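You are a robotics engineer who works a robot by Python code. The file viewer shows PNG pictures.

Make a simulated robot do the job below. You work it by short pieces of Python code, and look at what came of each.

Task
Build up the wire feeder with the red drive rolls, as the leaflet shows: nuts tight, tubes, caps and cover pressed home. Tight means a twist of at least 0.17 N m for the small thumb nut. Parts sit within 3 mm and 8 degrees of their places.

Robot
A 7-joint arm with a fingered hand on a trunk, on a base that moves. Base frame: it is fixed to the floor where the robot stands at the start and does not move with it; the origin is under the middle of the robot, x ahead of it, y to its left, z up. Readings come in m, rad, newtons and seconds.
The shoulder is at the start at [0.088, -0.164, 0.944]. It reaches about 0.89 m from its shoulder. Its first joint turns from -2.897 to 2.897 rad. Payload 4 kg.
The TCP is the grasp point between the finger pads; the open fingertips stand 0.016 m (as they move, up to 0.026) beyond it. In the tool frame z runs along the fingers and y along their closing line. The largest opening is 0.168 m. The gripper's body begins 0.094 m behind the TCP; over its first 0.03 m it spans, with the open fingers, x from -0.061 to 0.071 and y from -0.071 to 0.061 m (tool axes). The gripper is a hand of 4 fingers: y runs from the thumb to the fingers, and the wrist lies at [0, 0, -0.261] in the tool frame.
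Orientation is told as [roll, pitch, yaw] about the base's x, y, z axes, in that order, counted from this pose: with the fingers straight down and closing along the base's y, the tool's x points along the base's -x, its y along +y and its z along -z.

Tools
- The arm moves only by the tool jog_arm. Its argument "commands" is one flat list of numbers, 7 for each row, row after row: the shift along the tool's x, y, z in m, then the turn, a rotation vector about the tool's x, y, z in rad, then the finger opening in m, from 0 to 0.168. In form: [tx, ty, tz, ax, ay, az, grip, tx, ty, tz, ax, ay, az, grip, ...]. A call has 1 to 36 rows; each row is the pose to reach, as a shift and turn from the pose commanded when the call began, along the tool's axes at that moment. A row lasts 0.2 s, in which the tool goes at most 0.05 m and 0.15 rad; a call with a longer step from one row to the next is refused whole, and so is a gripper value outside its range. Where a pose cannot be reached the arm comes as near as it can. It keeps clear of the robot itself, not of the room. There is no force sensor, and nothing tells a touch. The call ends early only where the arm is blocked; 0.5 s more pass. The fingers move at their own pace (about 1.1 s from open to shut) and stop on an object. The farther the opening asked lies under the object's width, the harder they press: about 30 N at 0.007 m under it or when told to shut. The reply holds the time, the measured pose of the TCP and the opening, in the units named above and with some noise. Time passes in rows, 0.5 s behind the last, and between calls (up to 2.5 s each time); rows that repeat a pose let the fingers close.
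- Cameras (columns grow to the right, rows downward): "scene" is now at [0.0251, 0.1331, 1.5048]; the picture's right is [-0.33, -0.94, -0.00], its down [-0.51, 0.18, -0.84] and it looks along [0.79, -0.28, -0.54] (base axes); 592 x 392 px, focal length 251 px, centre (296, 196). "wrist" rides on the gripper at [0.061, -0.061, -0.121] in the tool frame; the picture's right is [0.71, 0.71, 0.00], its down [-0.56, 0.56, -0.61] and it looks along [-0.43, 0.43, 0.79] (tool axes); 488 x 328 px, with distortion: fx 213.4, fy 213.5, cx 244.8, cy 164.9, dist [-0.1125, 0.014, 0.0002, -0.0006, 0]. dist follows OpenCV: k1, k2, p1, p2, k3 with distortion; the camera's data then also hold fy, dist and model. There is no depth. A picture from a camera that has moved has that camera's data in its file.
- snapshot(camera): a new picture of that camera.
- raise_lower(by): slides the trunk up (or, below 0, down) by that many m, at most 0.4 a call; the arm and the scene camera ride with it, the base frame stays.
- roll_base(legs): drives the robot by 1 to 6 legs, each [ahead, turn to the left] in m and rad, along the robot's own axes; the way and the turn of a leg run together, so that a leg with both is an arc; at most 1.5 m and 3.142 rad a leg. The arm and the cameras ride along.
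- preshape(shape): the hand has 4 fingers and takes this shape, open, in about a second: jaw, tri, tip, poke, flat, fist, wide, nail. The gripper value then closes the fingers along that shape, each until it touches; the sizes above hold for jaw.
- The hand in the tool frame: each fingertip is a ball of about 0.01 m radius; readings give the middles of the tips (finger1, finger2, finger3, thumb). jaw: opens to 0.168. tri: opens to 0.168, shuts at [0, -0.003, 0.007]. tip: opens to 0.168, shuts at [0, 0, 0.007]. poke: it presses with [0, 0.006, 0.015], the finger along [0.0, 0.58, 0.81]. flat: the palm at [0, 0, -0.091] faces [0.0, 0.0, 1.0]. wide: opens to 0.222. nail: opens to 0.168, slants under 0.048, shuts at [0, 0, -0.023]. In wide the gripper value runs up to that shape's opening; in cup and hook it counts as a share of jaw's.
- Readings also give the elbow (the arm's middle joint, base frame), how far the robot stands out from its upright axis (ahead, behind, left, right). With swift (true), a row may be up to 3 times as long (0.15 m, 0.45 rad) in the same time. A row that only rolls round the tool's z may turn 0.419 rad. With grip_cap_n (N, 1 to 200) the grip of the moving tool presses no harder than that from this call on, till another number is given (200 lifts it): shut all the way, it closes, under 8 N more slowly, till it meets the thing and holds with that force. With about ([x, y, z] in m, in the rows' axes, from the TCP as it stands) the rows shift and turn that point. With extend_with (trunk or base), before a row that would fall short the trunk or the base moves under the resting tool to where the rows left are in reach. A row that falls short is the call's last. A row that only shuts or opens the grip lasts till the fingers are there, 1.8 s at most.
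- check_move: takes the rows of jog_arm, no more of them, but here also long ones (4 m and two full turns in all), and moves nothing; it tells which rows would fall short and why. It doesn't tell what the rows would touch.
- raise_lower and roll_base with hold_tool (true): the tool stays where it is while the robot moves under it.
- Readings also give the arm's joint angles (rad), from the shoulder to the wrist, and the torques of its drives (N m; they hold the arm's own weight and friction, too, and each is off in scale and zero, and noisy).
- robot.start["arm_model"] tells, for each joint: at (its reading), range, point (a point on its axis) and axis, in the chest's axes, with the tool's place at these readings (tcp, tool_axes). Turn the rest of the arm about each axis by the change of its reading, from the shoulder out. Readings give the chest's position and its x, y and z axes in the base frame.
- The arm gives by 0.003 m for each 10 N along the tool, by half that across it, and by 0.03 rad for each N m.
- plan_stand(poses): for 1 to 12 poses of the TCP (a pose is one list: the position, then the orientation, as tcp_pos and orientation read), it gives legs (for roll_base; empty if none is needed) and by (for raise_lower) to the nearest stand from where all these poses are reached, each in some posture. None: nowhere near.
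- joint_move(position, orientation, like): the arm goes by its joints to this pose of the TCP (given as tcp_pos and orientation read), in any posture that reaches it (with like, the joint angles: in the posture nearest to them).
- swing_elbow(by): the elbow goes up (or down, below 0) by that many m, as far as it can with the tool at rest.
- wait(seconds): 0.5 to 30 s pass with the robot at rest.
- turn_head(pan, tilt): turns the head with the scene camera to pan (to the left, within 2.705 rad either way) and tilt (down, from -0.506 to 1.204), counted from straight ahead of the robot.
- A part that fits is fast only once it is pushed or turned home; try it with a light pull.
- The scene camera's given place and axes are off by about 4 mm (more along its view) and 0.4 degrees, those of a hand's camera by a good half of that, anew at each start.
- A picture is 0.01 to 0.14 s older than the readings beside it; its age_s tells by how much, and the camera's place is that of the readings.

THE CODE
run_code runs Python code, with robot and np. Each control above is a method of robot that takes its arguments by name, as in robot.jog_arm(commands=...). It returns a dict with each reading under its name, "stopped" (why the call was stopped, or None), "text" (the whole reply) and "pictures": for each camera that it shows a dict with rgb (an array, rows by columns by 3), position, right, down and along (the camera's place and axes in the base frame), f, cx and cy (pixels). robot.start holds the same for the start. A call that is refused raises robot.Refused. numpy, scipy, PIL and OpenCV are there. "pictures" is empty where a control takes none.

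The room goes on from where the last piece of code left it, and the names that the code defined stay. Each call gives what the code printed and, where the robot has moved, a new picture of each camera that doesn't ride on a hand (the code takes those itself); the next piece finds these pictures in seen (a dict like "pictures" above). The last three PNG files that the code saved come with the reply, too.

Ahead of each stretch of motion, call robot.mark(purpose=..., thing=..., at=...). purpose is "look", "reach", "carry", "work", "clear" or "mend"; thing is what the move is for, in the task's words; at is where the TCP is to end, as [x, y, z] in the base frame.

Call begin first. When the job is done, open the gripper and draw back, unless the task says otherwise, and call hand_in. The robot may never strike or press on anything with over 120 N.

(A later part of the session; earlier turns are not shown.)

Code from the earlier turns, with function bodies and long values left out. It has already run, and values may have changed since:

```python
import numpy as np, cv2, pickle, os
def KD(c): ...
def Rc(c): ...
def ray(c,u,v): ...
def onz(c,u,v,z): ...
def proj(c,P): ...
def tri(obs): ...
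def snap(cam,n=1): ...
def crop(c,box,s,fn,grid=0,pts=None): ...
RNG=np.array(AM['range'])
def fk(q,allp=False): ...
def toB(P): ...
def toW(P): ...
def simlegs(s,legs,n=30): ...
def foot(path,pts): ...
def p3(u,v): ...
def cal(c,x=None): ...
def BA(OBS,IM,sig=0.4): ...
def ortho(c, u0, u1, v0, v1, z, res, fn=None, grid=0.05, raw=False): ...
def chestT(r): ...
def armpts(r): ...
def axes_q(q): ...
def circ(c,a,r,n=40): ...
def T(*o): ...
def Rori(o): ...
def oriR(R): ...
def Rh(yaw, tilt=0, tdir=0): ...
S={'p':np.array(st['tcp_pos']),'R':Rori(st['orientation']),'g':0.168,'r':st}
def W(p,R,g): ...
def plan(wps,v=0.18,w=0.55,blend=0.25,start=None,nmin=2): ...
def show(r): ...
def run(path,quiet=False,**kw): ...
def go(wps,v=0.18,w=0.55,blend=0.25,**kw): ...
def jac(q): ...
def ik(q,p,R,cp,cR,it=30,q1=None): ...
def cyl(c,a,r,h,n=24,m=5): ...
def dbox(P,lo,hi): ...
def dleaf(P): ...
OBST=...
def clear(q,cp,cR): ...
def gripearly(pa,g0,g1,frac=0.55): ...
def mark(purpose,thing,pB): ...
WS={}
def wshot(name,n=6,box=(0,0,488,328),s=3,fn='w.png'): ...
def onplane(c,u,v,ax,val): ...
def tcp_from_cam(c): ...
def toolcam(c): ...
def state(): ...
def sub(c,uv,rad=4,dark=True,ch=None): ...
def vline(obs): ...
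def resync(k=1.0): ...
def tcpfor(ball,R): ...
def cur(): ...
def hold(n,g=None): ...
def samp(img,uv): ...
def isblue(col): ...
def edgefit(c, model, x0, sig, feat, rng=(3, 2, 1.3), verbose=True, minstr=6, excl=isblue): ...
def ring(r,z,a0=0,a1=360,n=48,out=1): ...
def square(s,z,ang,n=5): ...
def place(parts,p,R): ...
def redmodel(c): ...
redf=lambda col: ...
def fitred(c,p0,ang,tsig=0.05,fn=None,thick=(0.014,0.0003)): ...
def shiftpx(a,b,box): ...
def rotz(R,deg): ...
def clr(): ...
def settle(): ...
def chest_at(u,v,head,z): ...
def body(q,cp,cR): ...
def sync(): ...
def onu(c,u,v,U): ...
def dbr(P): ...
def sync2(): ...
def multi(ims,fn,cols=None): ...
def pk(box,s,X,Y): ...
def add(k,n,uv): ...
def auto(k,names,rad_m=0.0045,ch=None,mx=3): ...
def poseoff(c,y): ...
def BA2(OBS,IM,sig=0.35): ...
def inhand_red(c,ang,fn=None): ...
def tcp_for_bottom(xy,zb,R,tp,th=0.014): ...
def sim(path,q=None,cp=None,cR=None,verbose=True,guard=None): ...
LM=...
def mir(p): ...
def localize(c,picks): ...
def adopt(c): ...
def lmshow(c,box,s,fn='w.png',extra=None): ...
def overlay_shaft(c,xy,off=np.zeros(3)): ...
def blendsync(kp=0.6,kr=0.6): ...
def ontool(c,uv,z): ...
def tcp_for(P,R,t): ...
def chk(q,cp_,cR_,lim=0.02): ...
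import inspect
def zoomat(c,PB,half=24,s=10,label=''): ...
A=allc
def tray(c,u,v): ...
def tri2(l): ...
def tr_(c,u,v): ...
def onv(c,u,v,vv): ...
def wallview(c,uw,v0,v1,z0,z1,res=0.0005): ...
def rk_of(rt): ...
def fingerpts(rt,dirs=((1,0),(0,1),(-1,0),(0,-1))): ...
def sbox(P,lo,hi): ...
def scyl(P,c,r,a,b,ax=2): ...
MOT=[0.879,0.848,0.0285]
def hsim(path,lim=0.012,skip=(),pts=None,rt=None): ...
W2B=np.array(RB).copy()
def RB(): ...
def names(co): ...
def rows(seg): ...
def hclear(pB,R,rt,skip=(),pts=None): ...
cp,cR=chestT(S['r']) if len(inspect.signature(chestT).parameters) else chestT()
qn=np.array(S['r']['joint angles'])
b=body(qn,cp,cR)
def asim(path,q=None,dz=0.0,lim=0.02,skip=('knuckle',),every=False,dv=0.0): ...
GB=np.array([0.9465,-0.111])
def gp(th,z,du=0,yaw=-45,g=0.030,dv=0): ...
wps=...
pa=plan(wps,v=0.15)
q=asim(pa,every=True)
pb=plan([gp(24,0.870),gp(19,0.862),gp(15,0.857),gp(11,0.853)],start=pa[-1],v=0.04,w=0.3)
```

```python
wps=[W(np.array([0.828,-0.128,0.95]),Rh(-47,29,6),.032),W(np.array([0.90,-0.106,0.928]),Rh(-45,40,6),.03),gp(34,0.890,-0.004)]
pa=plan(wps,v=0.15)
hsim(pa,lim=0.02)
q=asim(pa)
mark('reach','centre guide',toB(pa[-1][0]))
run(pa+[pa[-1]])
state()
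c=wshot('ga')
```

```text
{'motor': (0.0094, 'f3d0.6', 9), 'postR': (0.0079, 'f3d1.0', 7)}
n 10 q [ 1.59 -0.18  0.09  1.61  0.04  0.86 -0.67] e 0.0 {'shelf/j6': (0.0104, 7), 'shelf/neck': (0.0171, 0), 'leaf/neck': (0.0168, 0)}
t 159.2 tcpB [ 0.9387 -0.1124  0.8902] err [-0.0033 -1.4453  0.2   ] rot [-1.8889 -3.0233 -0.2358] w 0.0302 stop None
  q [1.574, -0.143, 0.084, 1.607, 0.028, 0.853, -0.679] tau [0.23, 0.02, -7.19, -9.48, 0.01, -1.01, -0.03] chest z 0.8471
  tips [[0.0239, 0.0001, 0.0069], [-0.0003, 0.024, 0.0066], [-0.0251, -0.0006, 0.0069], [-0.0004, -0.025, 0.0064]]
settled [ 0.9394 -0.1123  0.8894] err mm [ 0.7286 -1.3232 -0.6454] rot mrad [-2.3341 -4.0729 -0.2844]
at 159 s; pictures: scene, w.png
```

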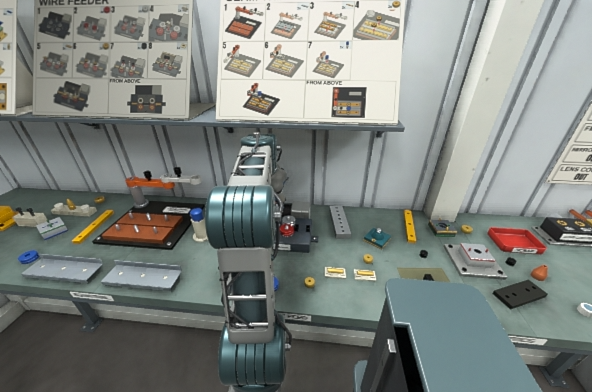

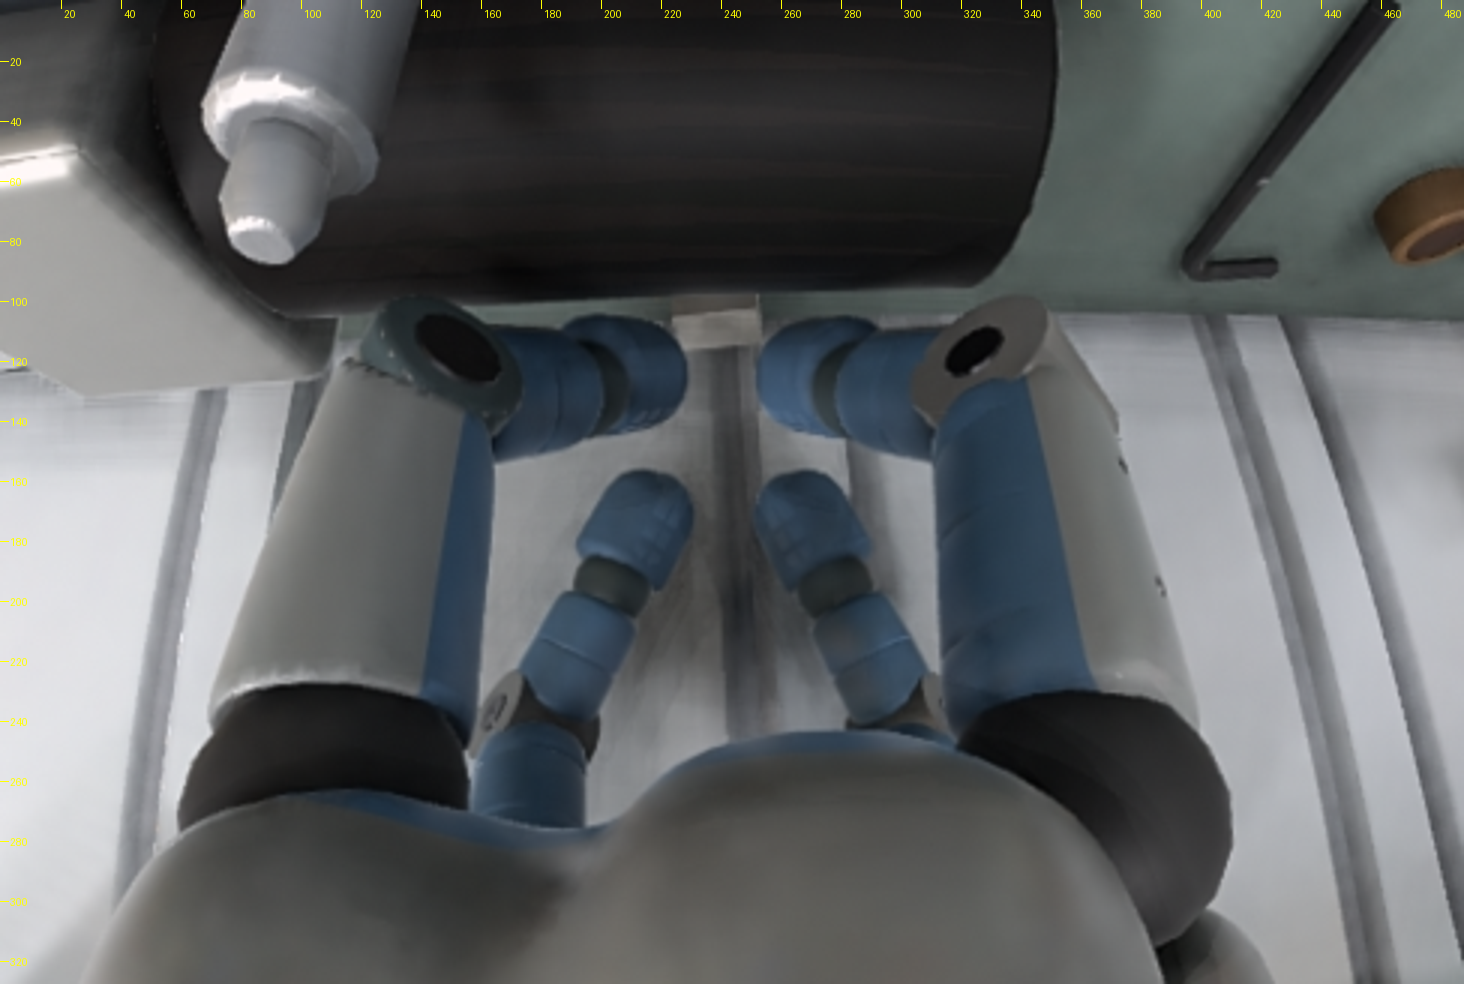

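```python
c=WS['ga']
def enh(c,lo=None,hi=None,box=None,gam=1.0):
    d=dict(c); a=np.asarray(c['rgb'],float)
    if box is not None:
        sub_=a[box[1]:box[3],box[0]:box[2]]; lo=np.percentile(sub_,1) if lo is None else lo; hi=np.percentile(sub_,99.5) if hi is None else hi
    d['rgb']=(np.clip((a-lo)/(hi-lo),0,1)**gam*255).astype(np.uint8); return d
def onzB(c,x_,y_,z): return toB(np.ravel(onz(cal(c),x_,y_,z)))
def projB(c,P): return proj(cal(c),toW(np.array(P)))
bx=(210,88,266,128)
crop(enh(c,60,150),bx,24,'a.png',5)
print(projB(c,[LM['postR'],LM['shR']]), toB(np.array(cal(c)['position'])))
```

```text
[[ 90.8109  81.3242]
 [101.3849  48.7676]] [ 0.8017 -0.1153  0.9418]
at 159 s; pictures: a.png
```

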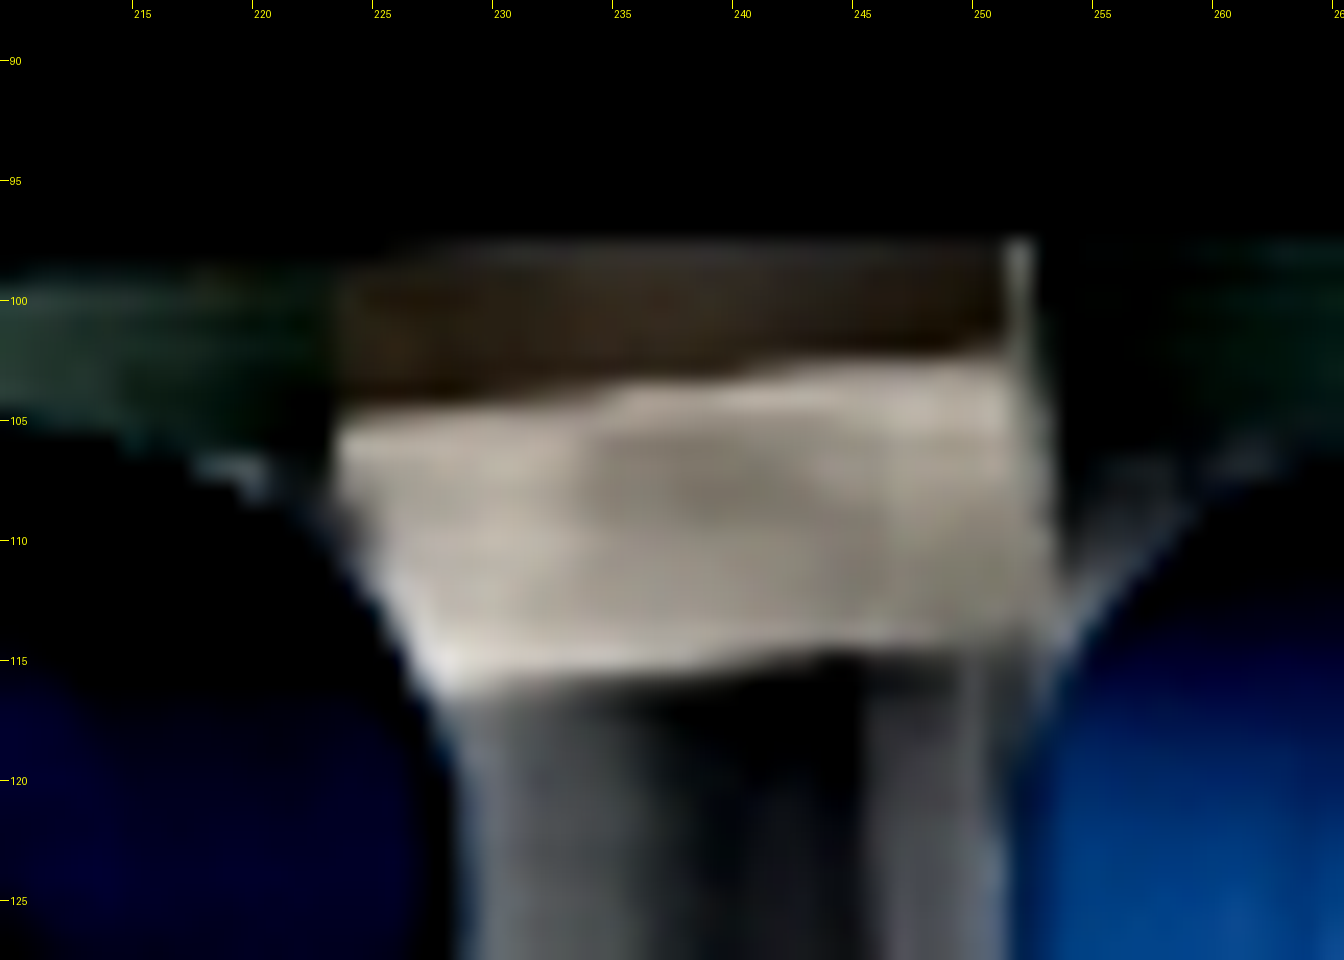

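```python
c=WS['ga']
for z in (0.847,0.849,0.851):
    Q=np.array([onzB(c,*p_,z) for p_ in [(223.3,104.8),(252.3,102.0),(253.5,114.0),(226,116.6)]]); e=Q[1]-Q[0]+Q[2]-Q[3]
    print(z,Q[:,:2].round(4).tolist(),Q.mean(0),np.degrees(np.arctan2(-e[0],e[1])))
top=[(c,238.8,109.6),(A['g2f'],33.2,210.6),(A['c3'],285.5,214.6),(A['fh'],248.6,205.8),(A['rel4'],300.9,174.3),(A['fl'],242.7,207),(A['c10'],414+197/9-.5,215+165/9-.5)]
T(*top); T(*top[:3])
# motor tangent lines
def tang(c,x_,y_):
    o=toB(np.array(cal(c)['position']));d=onzB(c,x_,y_,0.8)-o;d2=d[[0,2]]/np.linalg.norm(d[[0,2]]);n_=np.array([-d2[1],d2[0]]);
    return n_, n_@o[[0,2]], n_@o[[0,2]]-n_@np.array(MOT[:2])
for c_,x_,y_ in [(c,238,97.7),(c,300,96),(A['fl'],250,202.3),(A['rel4'],300,168),(A['c3'],237+300/6-.5,175+277/6-.5),(A['c3'],237+260/6-.5,175+357/6-.5)]:
    print(tang(c_,x_,y_))
print(onzB(c,350,105,0.82),onzB(c,460,106,0.82))
print([onzB(c,x_,y_,0.848) for x_,y_ in [(352,20),(343,70)]])
print('key',onzB(c,397,88,0.823),onzB(c,424,88,0.823),onzB(c,461,2,0.823))
```

```text
0.847 [[0.9428, -0.1237], [0.9405, -0.1014], [0.958, -0.0995], [0.9605, -0.1227]] [ 0.9505 -0.1118  0.847 ] 6.1150334932042245
0.849 [[0.9399, -0.1236], [0.9376, -0.1017], [0.9547, -0.0998], [0.9572, -0.1226]] [ 0.9473 -0.1119  0.849 ] 6.11503349320449
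0.851 [[0.9369, -0.1234], [0.9346, -0.102], [0.9514, -0.1002], [0.9538, -0.1224]] [ 0.9442 -0.112   0.851 ] 6.115033493204198
[ 0.9481 -0.1107  0.8488] [[1.5, 0.3], [-0.0, 0.3], [0.1, -0.0], [0.2, -0.1], [-1.2, 0.4], [0.2, 0.3], [-0.0, 0.4]]
[ 0.9482 -0.1111  0.8483] [[1.0, -0.1], [-0.0, 0.1], [0.2, 0.1]]
(array([0.5812, 0.8137]), np.float64(1.2323328783572371), np.float64(0.03137815472468786))
(array([0.5819, 0.8133]), np.float64(1.2324188438212869), np.float64(0.031281532681039836))
(array([0.5925, 0.8056]), np.float64(1.2347326539710373), np.float64(0.030804045248679968))
(array([0.5898, 0.8075]), np.float64(1.234797220023502), np.float64(0.031559927616262806))
(array([0.7437, 0.6685]), np.float64(1.2516171864783647), np.float64(0.03100794190015277))
(array([0.7803, 0.6255]), np.float64(1.1997276036553444), np.float64(-0.01650648429049717))
[0.9884 0.008  0.82  ] [0.9865 0.1564 0.82  ]
[array([ 0.8696, -0.0561,  0.848 ]), array([ 0.9051, -0.0451,  0.848 ])]
key [0.9542 0.0394 0.823 ] [0.9525 0.0695 0.823 ] [0.8678 0.0243 0.823 ]
at 159 s; pictures: none, as the robot has not moved
```

```python
MOT[:]=[0.880,0.850,0.029]
GB=np.array([0.9475,-0.1112])
for g in (0.030,0.027,0.024):
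  for th,z in ((10,0.854),(11,0.854),(12,0.854),(12,0.856),(13,0.856),(15,0.859),(19,0.864),(24,0.871)):
    w=gp(th,z,g=g); o=hclear(toB(w[0]),w[1],g/2+0.0095)
    print(g,th,z,o['motor'][0],o['wall'][0],'wrist z',round(z+0.261*np.cos(np.radians(th)),4))
```

```text
0.03 10 0.854 -0.0004 -0.0017 wrist z 1.111
0.03 11 0.854 -0.0011 -0.0007 wrist z 1.1102
0.03 12 0.854 -0.0019 0.0002 wrist z 1.1093
0.03 12 0.856 -0.0007 0.0002 wrist z 1.1113
0.03 13 0.856 -0.0015 0.0012 wrist z 1.1103
0.03 15 0.859 -0.001 0.0032 wrist z 1.1111
0.03 19 0.864 -0.0007 0.0073 wrist z 1.1108
0.03 24 0.871 0.0008 0.0126 wrist z 1.1094
0.027 10 0.854 0.0004 -0.001 wrist z 1.111
0.027 11 0.854 -0.0004 -0.0001 wrist z 1.1102
0.027 12 0.854 -0.0012 0.0009 wrist z 1.1093
0.027 12 0.856 0.0001 0.0009 wrist z 1.1113
0.027 13 0.856 -0.0007 0.0019 wrist z 1.1103
0.027 15 0.859 -0.0003 0.0039 wrist z 1.1111
0.027 19 0.864 0.0001 0.008 wrist z 1.1108
0.027 24 0.871 0.0015 0.0132 wrist z 1.1094
0.024 10 0.854 0.0011 -0.0004 wrist z 1.111
0.024 11 0.854 0.0003 0.0006 wrist z 1.1102
0.024 12 0.854 -0.0004 0.0016 wrist z 1.1093
0.024 12 0.856 0.0008 0.0016 wrist z 1.1113
0.024 13 0.856 0.0 0.0026 wrist z 1.1103
0.024 15 0.859 0.0004 0.0046 wrist z 1.1111
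0.024 19 0.864 0.0008 0.0086 wrist z 1.1108
0.024 24 0.871 0.0023 0.0139 wrist z 1.1094
at 159 s; pictures: none, as the robot has not moved
```

```python
pb=plan([gp(27,0.877,-0.001),gp(20,0.866),gp(15,0.8595),gp(11.5,0.855)],v=0.035,w=0.3)
hsim(pb);asim(pb)
run(pb+[pb[-1]])
state()
c=wshot('gb')
```

```text
{'motor': (-0.0009, 'f3d0.6', 8), 'wall': (-0.0002, 'f2d1.0', 9)}
n 10 q [ 1.54 -0.09  0.53  0.98  0.01  1.44 -0.68] e 0.0 {'shelf/j6': (0.0115, 6), 'shelf/j5': (0.0053, 4), 'shelf/cable': (-0.0029, 6), 'shelf/fore': (0.0175, 8), 'leaf/fore': (0.0173, 7), 'wall/palm': (0.0126, 9)}
t 161.8 tcpB [ 0.9462 -0.1127  0.8578] err [ 0.0792 -1.467   2.8   ] rot [-6.3434  0.4651  0.1808] w 0.0308 stop None
  q [1.517, -0.059, 0.539, 0.948, 0.044, 1.457, -0.724] tau [0.15, 0.1, -8.16, -5.74, 0.05, 0.58, -0.01] chest z 0.8471
  tips [[0.0238, 0.0006, 0.006], [-0.0003, 0.024, 0.0066], [-0.0245, 0.0008, 0.0061], [0.0003, -0.0231, 0.0059]]
settled [ 0.9462 -0.1135  0.8567] err mm [ 0.0187 -2.2557  1.659 ] rot mrad [-6.078  -1.6112 -0.0927]
at 162 s; pictures: scene, w.png
```

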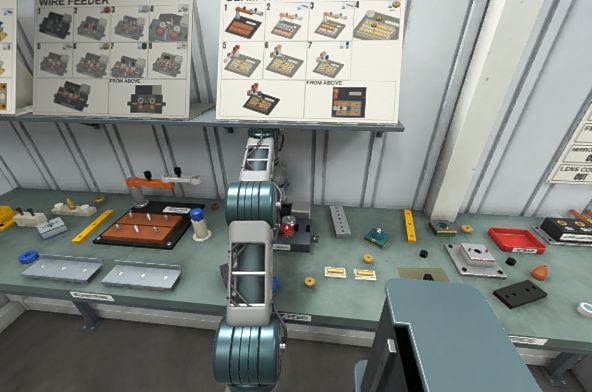

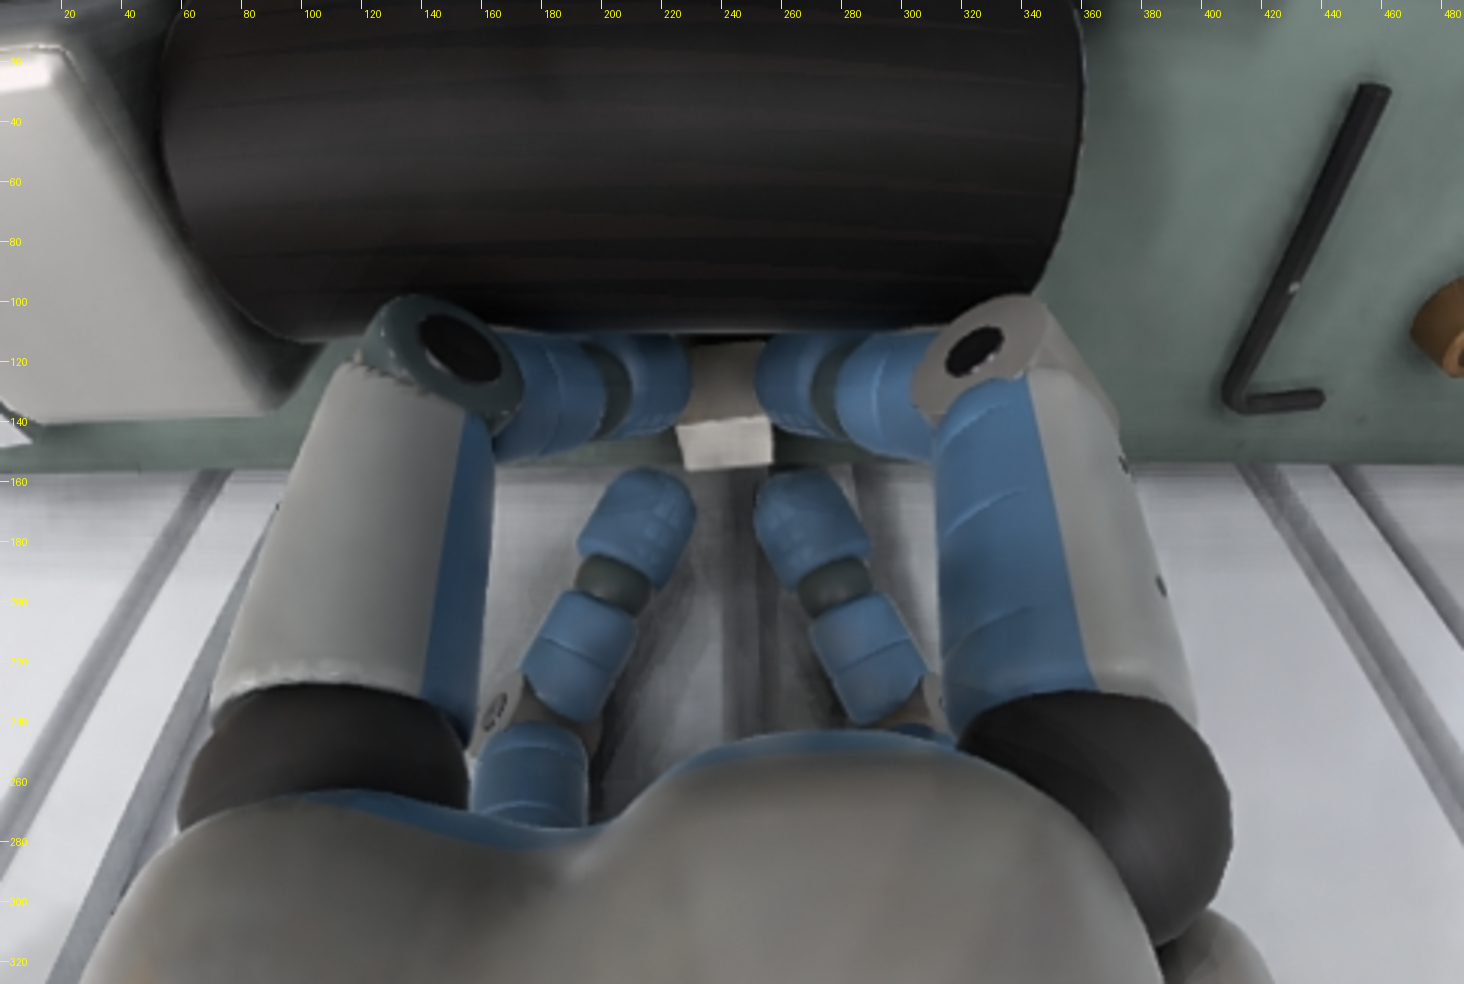

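```python
c=WS['gb']
crop(enh(c,20,200),(205,100,275,175),16,'a.png',5)
print(tcp_from_cam(c)[0] if isinstance(tcp_from_cam(c),tuple) else tcp_from_cam(c))
```

```text
[0.9529 0.003  0.8567]
at 162 s; pictures: a.png
```

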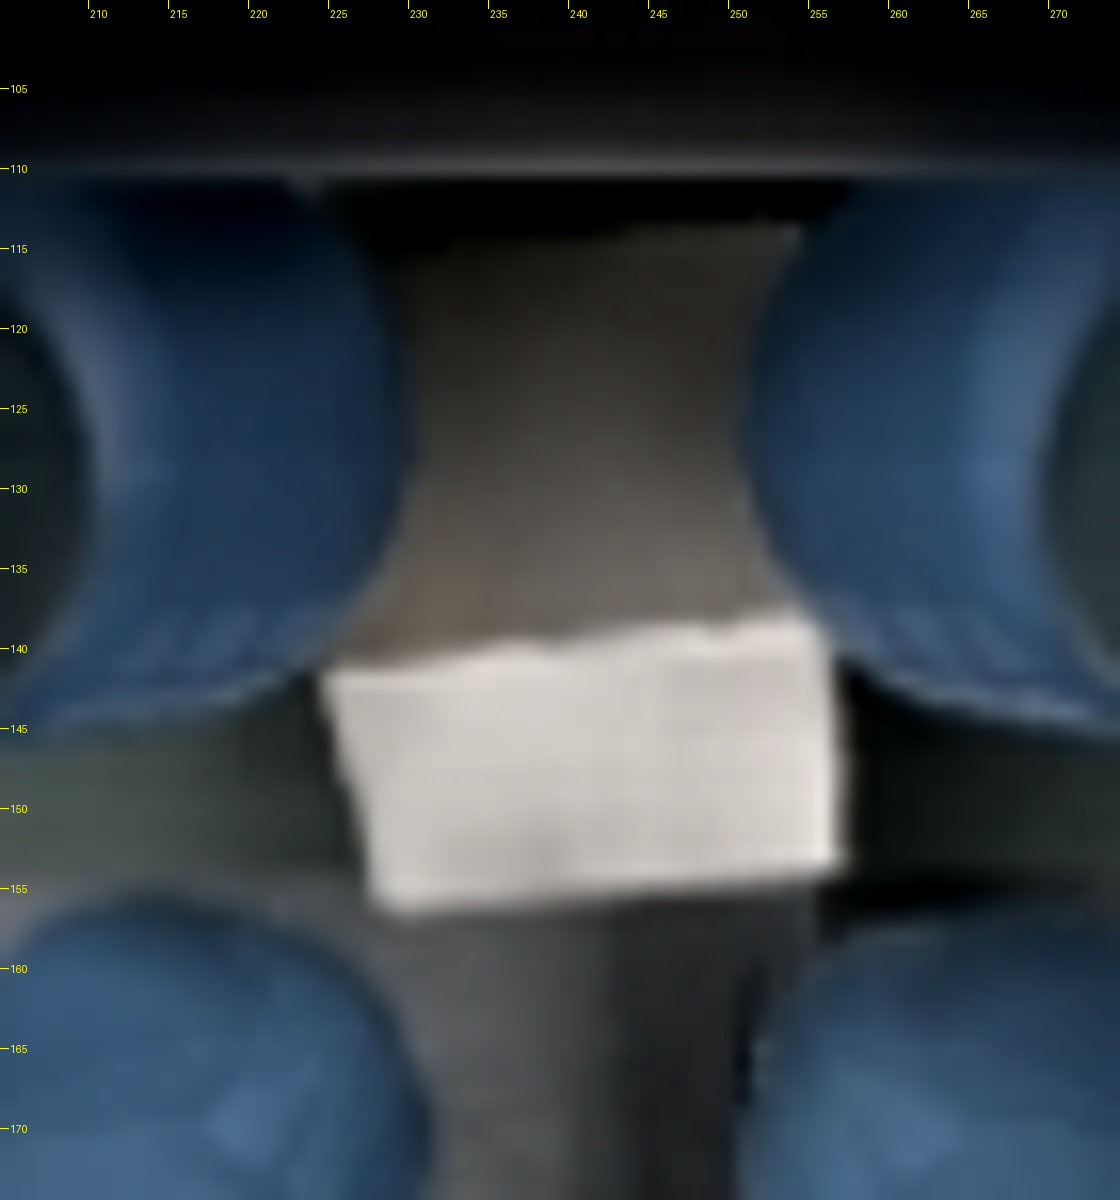

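```python
c=WS['gb']
b0=onzB(c,240,114.3,0.82); print('foot',b0, onzB(c,254.5,113.3,0.82))
o=toB(np.array(cal(c)['position'])); d=onzB(c,240,139.5,0.82)-o; t_=o+d*(b0[0]-o[0])/d[0]; print('top front',t_)
for z in (t_[2],0.8487):
    Q=np.array([onzB(c,*p_,z) for p_ in [(224.4,141.2),(256.2,137.6),(257.3,153.9),(227.8,156.6)]]); e=Q[1]-Q[0]+Q[2]-Q[3]
    print(z,Q[:,:2].round(4).tolist(),Q.mean(0),np.degrees(np.arctan2(-e[0],e[1])), np.linalg.norm(e)/2,np.linalg.norm(Q[3]-Q[0]+Q[2]-Q[1])/2)
pt,Rt=tcp_from_cam(c); pt=toB(pt)
for tp in c['r']['fingertips']: print(pt+W2B@Rt@np.array(tp))
print(hclear(pt,Rt,0.0238))
T((WS['ga'],238.8,109.6),(c,241.4,147.3),(A['g2f'],33.2,210.6))
print(onzB(c,400,154.3,0.82),onzB(c,30,157,0.82))
```

```text
foot [ 0.9399 -0.1139  0.82  ] [ 0.939  -0.1026  0.82  ]
top front [ 0.9399 -0.1139  0.849 ]
0.848984101646927 [[0.9414, -0.1248], [0.9382, -0.1028], [0.9545, -0.1012], [0.9572, -0.1233]] [ 0.9478 -0.113   0.849 ] 7.64940548692101 0.022251726519184403 0.016156150448391922
0.8487 [[0.9416, -0.1248], [0.9385, -0.1027], [0.9548, -0.1012], [0.9575, -0.1233]] [ 0.9481 -0.113   0.8487] 7.649405486921121 0.022309778053306785 0.016198299506723766
[ 0.9313 -0.0961  0.8478]
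[ 0.9643 -0.0966  0.8539]
[ 0.9649 -0.1301  0.854 ]
[ 0.9312 -0.1295  0.8473]
{'motor': (0.0006, 'f3d0.6'), 'gearbox': (0.0196, 'f3d1.0'), 'deck': (0.0475, 'f3d1.0'), 'wall': (0.0001, 'f2d1.0'), 'bench': (0.0169, 'f3d0.0'), 'postF': (0.0881, 'cam'), 'postR': (0.037, 'cam'), 'rFL': (0.0766, 'cam'), 'rFR': (0.0942, 'cam'), 'rRL': (0.0591, 'cam'), 'rRR': (0.0632, 'f3d1.0')}
[ 0.9489 -0.1124  0.8477] [[-0.7, -0.3], [0.8, 0.1], [-0.0, 0.1]]
[0.9862 0.0484 0.82  ] [ 0.9855 -0.3366  0.82  ]
at 162 s; pictures: none, as the robot has not moved
```

```python
pth=[gp(10.5,0.855,g=.0265,dv=-.0003),gp(9.5,0.854,g=.0265,dv=-.0003),gp(9.3,0.853,g=.0265,dv=-.0003),gp(9.3,0.853,g=.0265,dv=-.0003)]
asim(pth)
run(pth,grip_cap_n=8)
state()
c=wshot('gc',box=(150,80,340,220),s=7)
pt,Rt=tcp_from_cam(c); pt=toB(pt)
for tp in c['r']['fingertips']: print(pt+W2B@Rt@np.array(tp))
```

```text
n 4 q [ 1.53 -0.07  0.59  0.88  0.01  1.51 -0.69] e 0.0 {'shelf/j6': (0.0116, 0), 'shelf/j5': (0.011, 0), 'shelf/cable': (0.0032, 0), 'shelf/fore': (0.0178, 0), 'wall/palm': (0.0089, 3)}
t 162.7 tcpB [ 0.946  -0.1121  0.8557] err [-0.4142 -0.6341  2.7   ] rot [ 0.1712 -3.2037 -4.3913] w 0.0288 stop None
  q [1.543, -0.08, 0.59, 0.866, -0.01, 1.52, -0.668] tau [-0.23, -0.52, -8.21, -6.45, -0.19, -0.66, -0.12] chest z 0.8472
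  tips [[0.0205, -0.0002, 0.0053], [0.0002, 0.0191, 0.005], [-0.0201, -0.0002, 0.0057], [-0.0009, -0.0185, 0.004]]
settled [ 0.9456 -0.1131  0.8559] err mm [-0.7861 -1.6289  2.9286] rot mrad [ 1.2261 -2.7141 -4.9631]
[ 0.9321 -0.0986  0.8486]
[ 0.9597 -0.0995  0.8534]
[ 0.9604 -0.1275  0.8523]
[ 0.9339 -0.1267  0.8497]
at 163 s; pictures: scene, w.png
```

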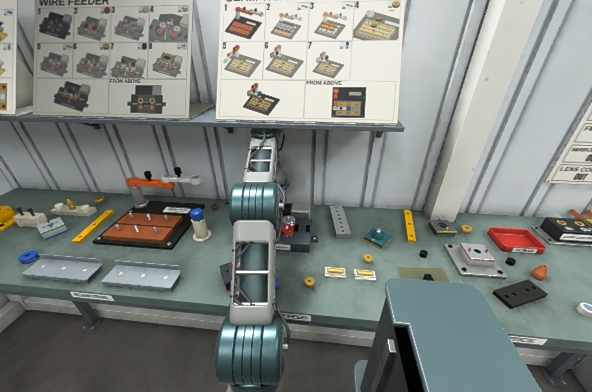

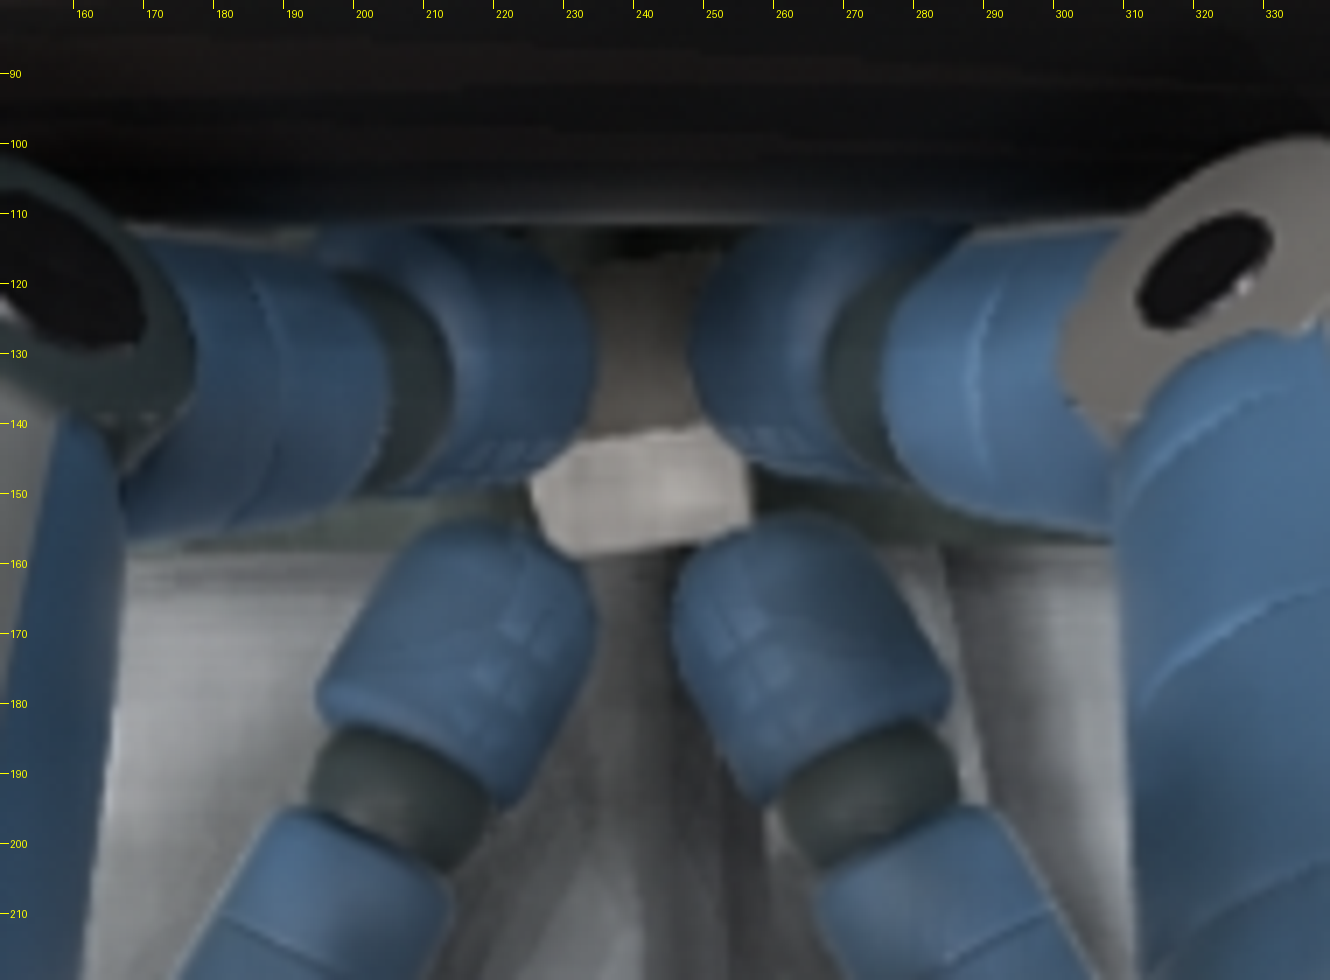

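```python
mark('reach','centre guide',cur())
pth=[gp(9.0,0.8535,g=.0305,dv=0.0,du=0.0003),gp(8.6,0.8525,g=.0305,dv=0.0,du=0.0003)]
run(pth+[pth[-1]])
state()
c=wshot('gd',box=(150,80,340,220),s=7)
pt,Rt=tcp_from_cam(c); pt=toB(pt)
for tp in c['r']['fingertips']: print(pt+W2B@Rt@np.array(tp))
```

```text
t 163.4 tcpB [ 0.9456 -0.1118  0.8558] err [-1.1566 -0.5875  3.3   ] rot [ 0.0834 -8.2962 -5.996 ] w 0.0306 stop None
  q [1.527, -0.061, 0.606, 0.841, -0.014, 1.538, -0.667] tau [0.12, 0.68, -8.36, -8.9, -0.03, -2.33, -0.09] chest z 0.8459
  tips [[0.0235, 0.0006, 0.0057], [0.0002, 0.0191, 0.005], [-0.0206, 0.0001, 0.004], [-0.0002, -0.0203, 0.0048]]
settled [ 0.946  -0.1115  0.8536] err mm [-0.8306 -0.32    1.1116] rot mrad [ 0.8446 -7.9919 -7.936 ]
[ 0.931  -0.0942  0.8457]
[ 0.96   -0.0979  0.851 ]
[ 0.9609 -0.1261  0.8517]
[ 0.9326 -0.1258  0.8464]
at 163 s; pictures: scene, w.png
```

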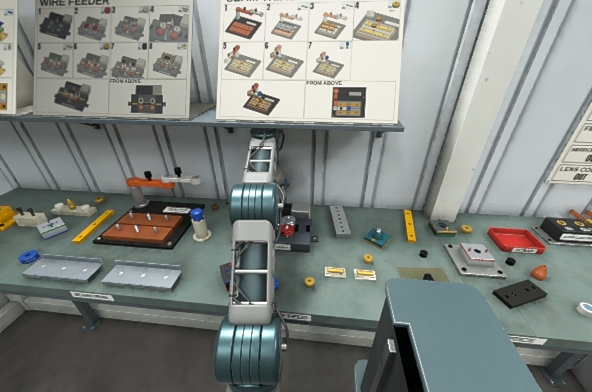

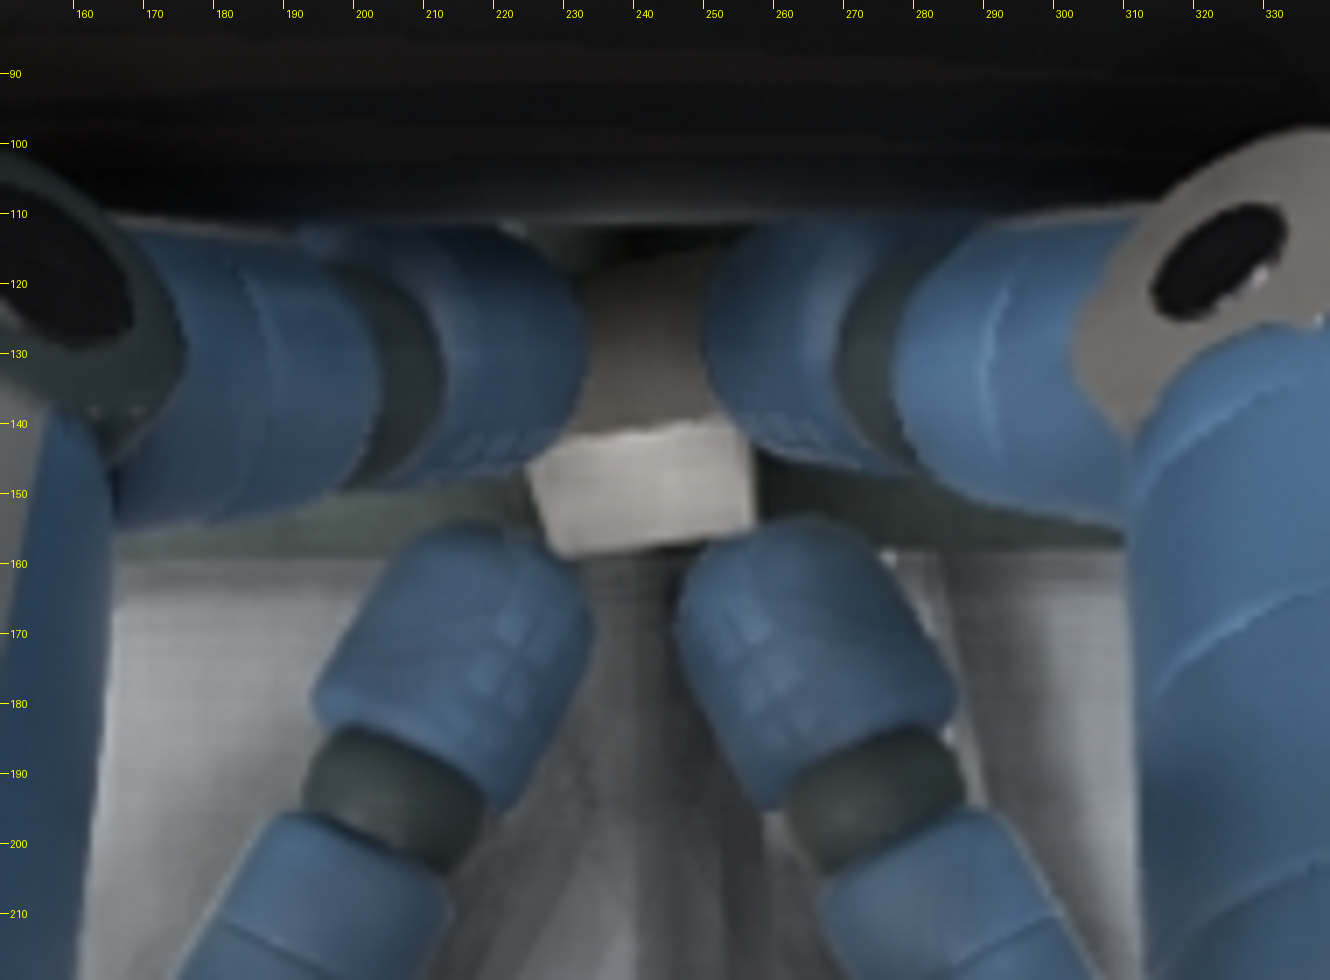

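```python
g0=gp(9.0,0.853,g=0,du=-0.0003)
run([g0,g0,g0],grip_cap_n=8)
print(S['r']['fingertips'])
mark('carry','centre guide',np.array([0.945,-0.111,0.862]))
pth=[gp(10.5,0.8555,g=0,du=-0.0008),gp(13,0.8585,g=0,du=-0.001),gp(16,0.862,g=0,du=-0.001),gp(17,0.8635,g=0,du=-0.001)]
asim(pth)
run(pth)
state()
c=wshot('ge',box=(150,80,340,220),s=7)
```

```text
t 164.3 tcpB [ 0.9462 -0.1123  0.8554] err [ 0.0369 -1.0578  2.4   ] rot [ 3.5482 -7.0177 -3.301 ] w 0.0291 stop None
  q [1.536, -0.073, 0.59, 0.867, -0.007, 1.518, -0.672] tau [0.08, -0.66, -8.62, -8.16, -0.29, -0.74, -0.14] chest z 0.8459
  tips [[0.0216, -0.0001, 0.0053], [-0.0003, 0.0164, 0.0046], [-0.0201, -0.0002, 0.0051], [-0.0005, -0.0198, 0.0041]]
[[0.0216, -0.0001, 0.0053], [-0.0003, 0.0164, 0.0046], [-0.0201, -0.0002, 0.0051], [-0.0005, -0.0198, 0.0041]]
n 4 q [ 1.54 -0.08  0.4   1.15  0.    1.29 -0.68] e 0.0 {'shelf/j6': (0.0101, 3), 'shelf/j5': (0.0066, 3), 'shelf/cable': (-0.0039, 3), 'shelf/fore': (0.0184, 0), 'leaf/fore': (0.0181, 1), 'wall/palm': (0.0117, 0)}
t 165.6 tcpB [ 0.9448 -0.1123  0.8631] err [ 0.2474 -1.0852 -0.4   ] rot [2.0172 2.3029 0.5916] w 0.027 stop None
  q [1.553, -0.099, 0.408, 1.148, -0.002, 1.292, -0.674] tau [0.07, -0.22, -9.11, -8.69, -0.01, -0.55, -0.01] chest z 0.8459
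  tips [[0.0148, 0.0001, 0.0025], [0.0, 0.0142, 0.0036], [-0.0143, -0.0002, 0.0031], [0.0001, -0.0177, 0.0037]]
settled [ 0.945  -0.1117  0.8624] err mm [ 0.4875 -0.5415 -1.0895] rot mrad [2.6495 2.3306 0.479 ]
at 166 s; pictures: scene, w.png
```

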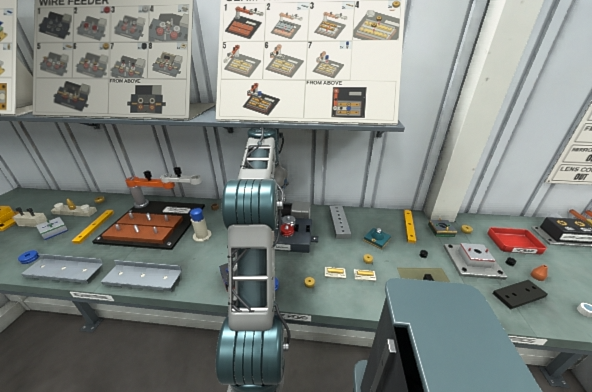

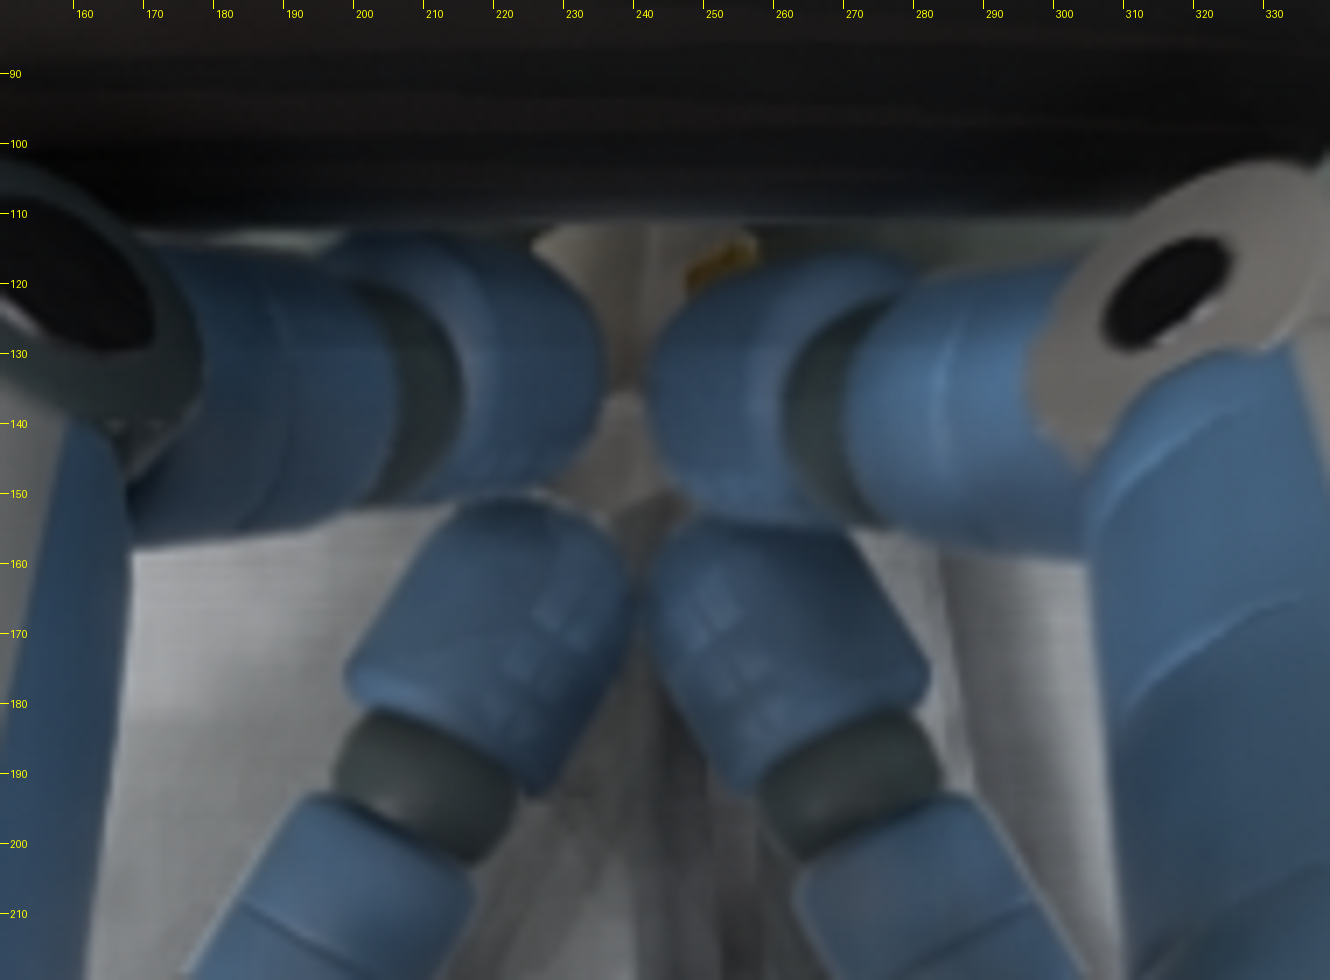

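```python
c=wshot('ge',n=12,box=(150,80,340,220),s=7)
crop(enh(c,20,150),(210,100,275,170),16,'a.png',5)
for z in (0.833,0.838,0.843): print('nozzle',z,onzB(c,253,117,z))
for z in (0.849,0.854,0.859): print('corner',z,onzB(c,239,135.5,z),'rear',onzB(c,237,153,z))
pt,Rt=tcp_from_cam(c); pt=toB(pt)
for tp in c['r']['fingertips']: print(pt+W2B@Rt@np.array(tp))
cs=snap('scene',6); 
print(c['r']['width'])
```

```text
nozzle 0.833 [ 0.9382 -0.1019  0.833 ]
nozzle 0.838 [ 0.9337 -0.1024  0.838 ]
nozzle 0.843 [ 0.9292 -0.1028  0.843 ]
corner 0.849 [ 0.941  -0.1127  0.849 ] rear [ 0.961  -0.1146  0.849 ]
corner 0.854 [ 0.9356 -0.1127  0.854 ] rear [ 0.9547 -0.1145  0.854 ]
corner 0.859 [ 0.9303 -0.1127  0.859 ] rear [ 0.9484 -0.1144  0.859 ]
[ 0.9358 -0.1011  0.8573]
[ 0.9557 -0.1017  0.8622]
[ 0.9556 -0.122   0.862 ]
[ 0.9342 -0.124   0.8548]
0.027
at 166 s; pictures: w.png, a.png
```

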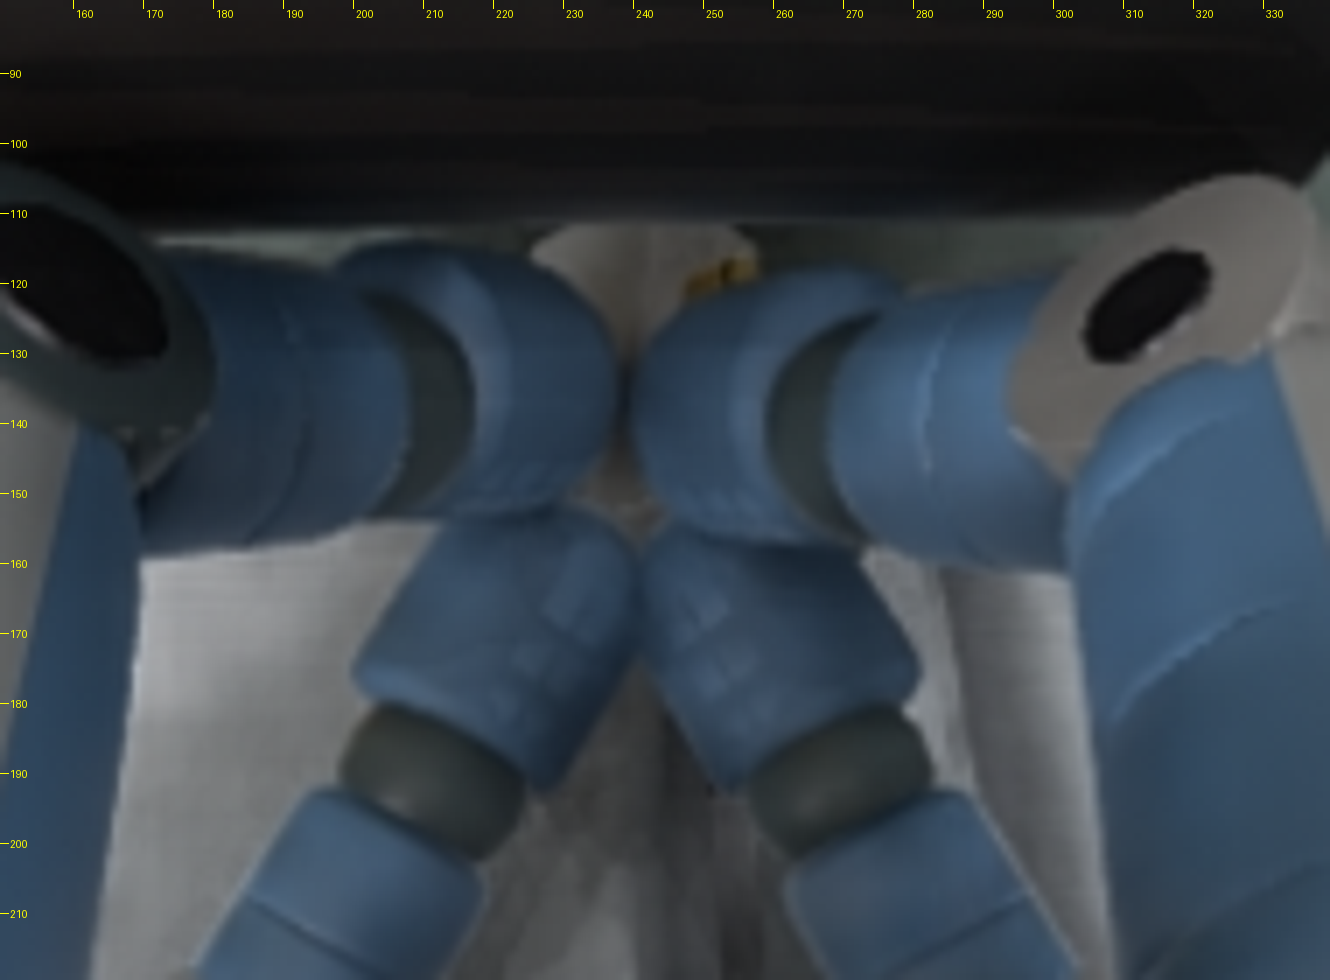

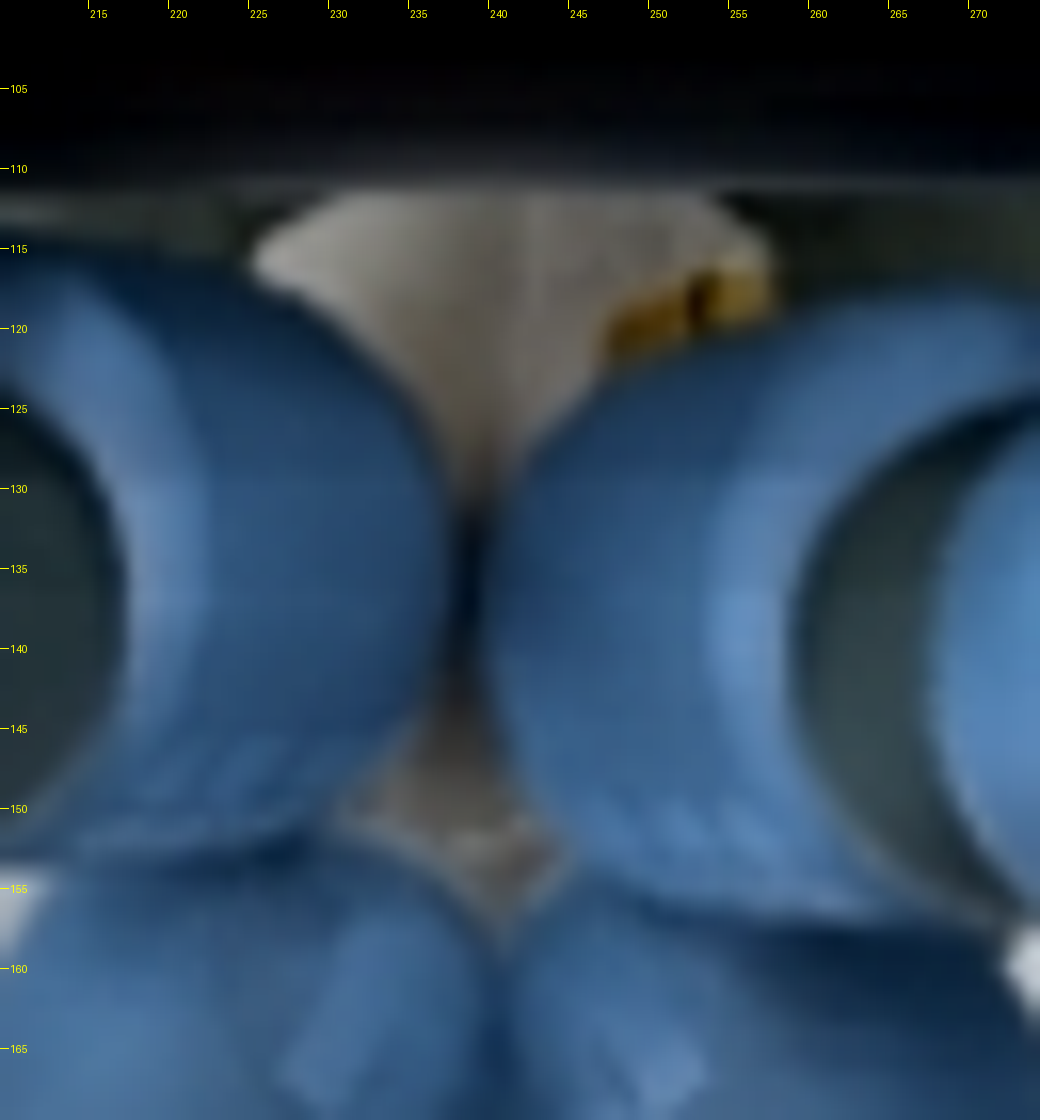

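```python
mark('mend','centre guide',gp(10.5,0.8525)[0]@W2B.T)
w=gp(17,0.8635,g=0.026,du=-0.001)
run([w,w])
state()
c=wshot('gf',box=(150,80,340,220),s=7)
crop(enh(c,20,170),(205,100,275,175),16,'a.png',5)
```

```text
t 166.7 tcpB [ 0.9451 -0.1122  0.8634] err [ 0.5573 -1.0226 -0.1   ] rot [-0.0189  4.4328 -1.9559] w 0.027 stop None
  q [1.553, -0.099, 0.408, 1.145, 0.0, 1.295, -0.675] tau [-0.31, 0.1, -8.76, -8.88, 0.2, -0.07, -0.06] chest z 0.8459
  tips [[0.0219, -0.0003, 0.0056], [0.0007, 0.0216, 0.0064], [-0.0239, 0.0001, 0.0064], [-0.0009, -0.0213, 0.0054]]
settled [ 0.9452 -0.1117  0.8626] err mm [ 0.7329 -0.5155 -0.8736] rot mrad [2.2388 3.0377 0.4848]
at 167 s; pictures: scene, w.png, a.png
```

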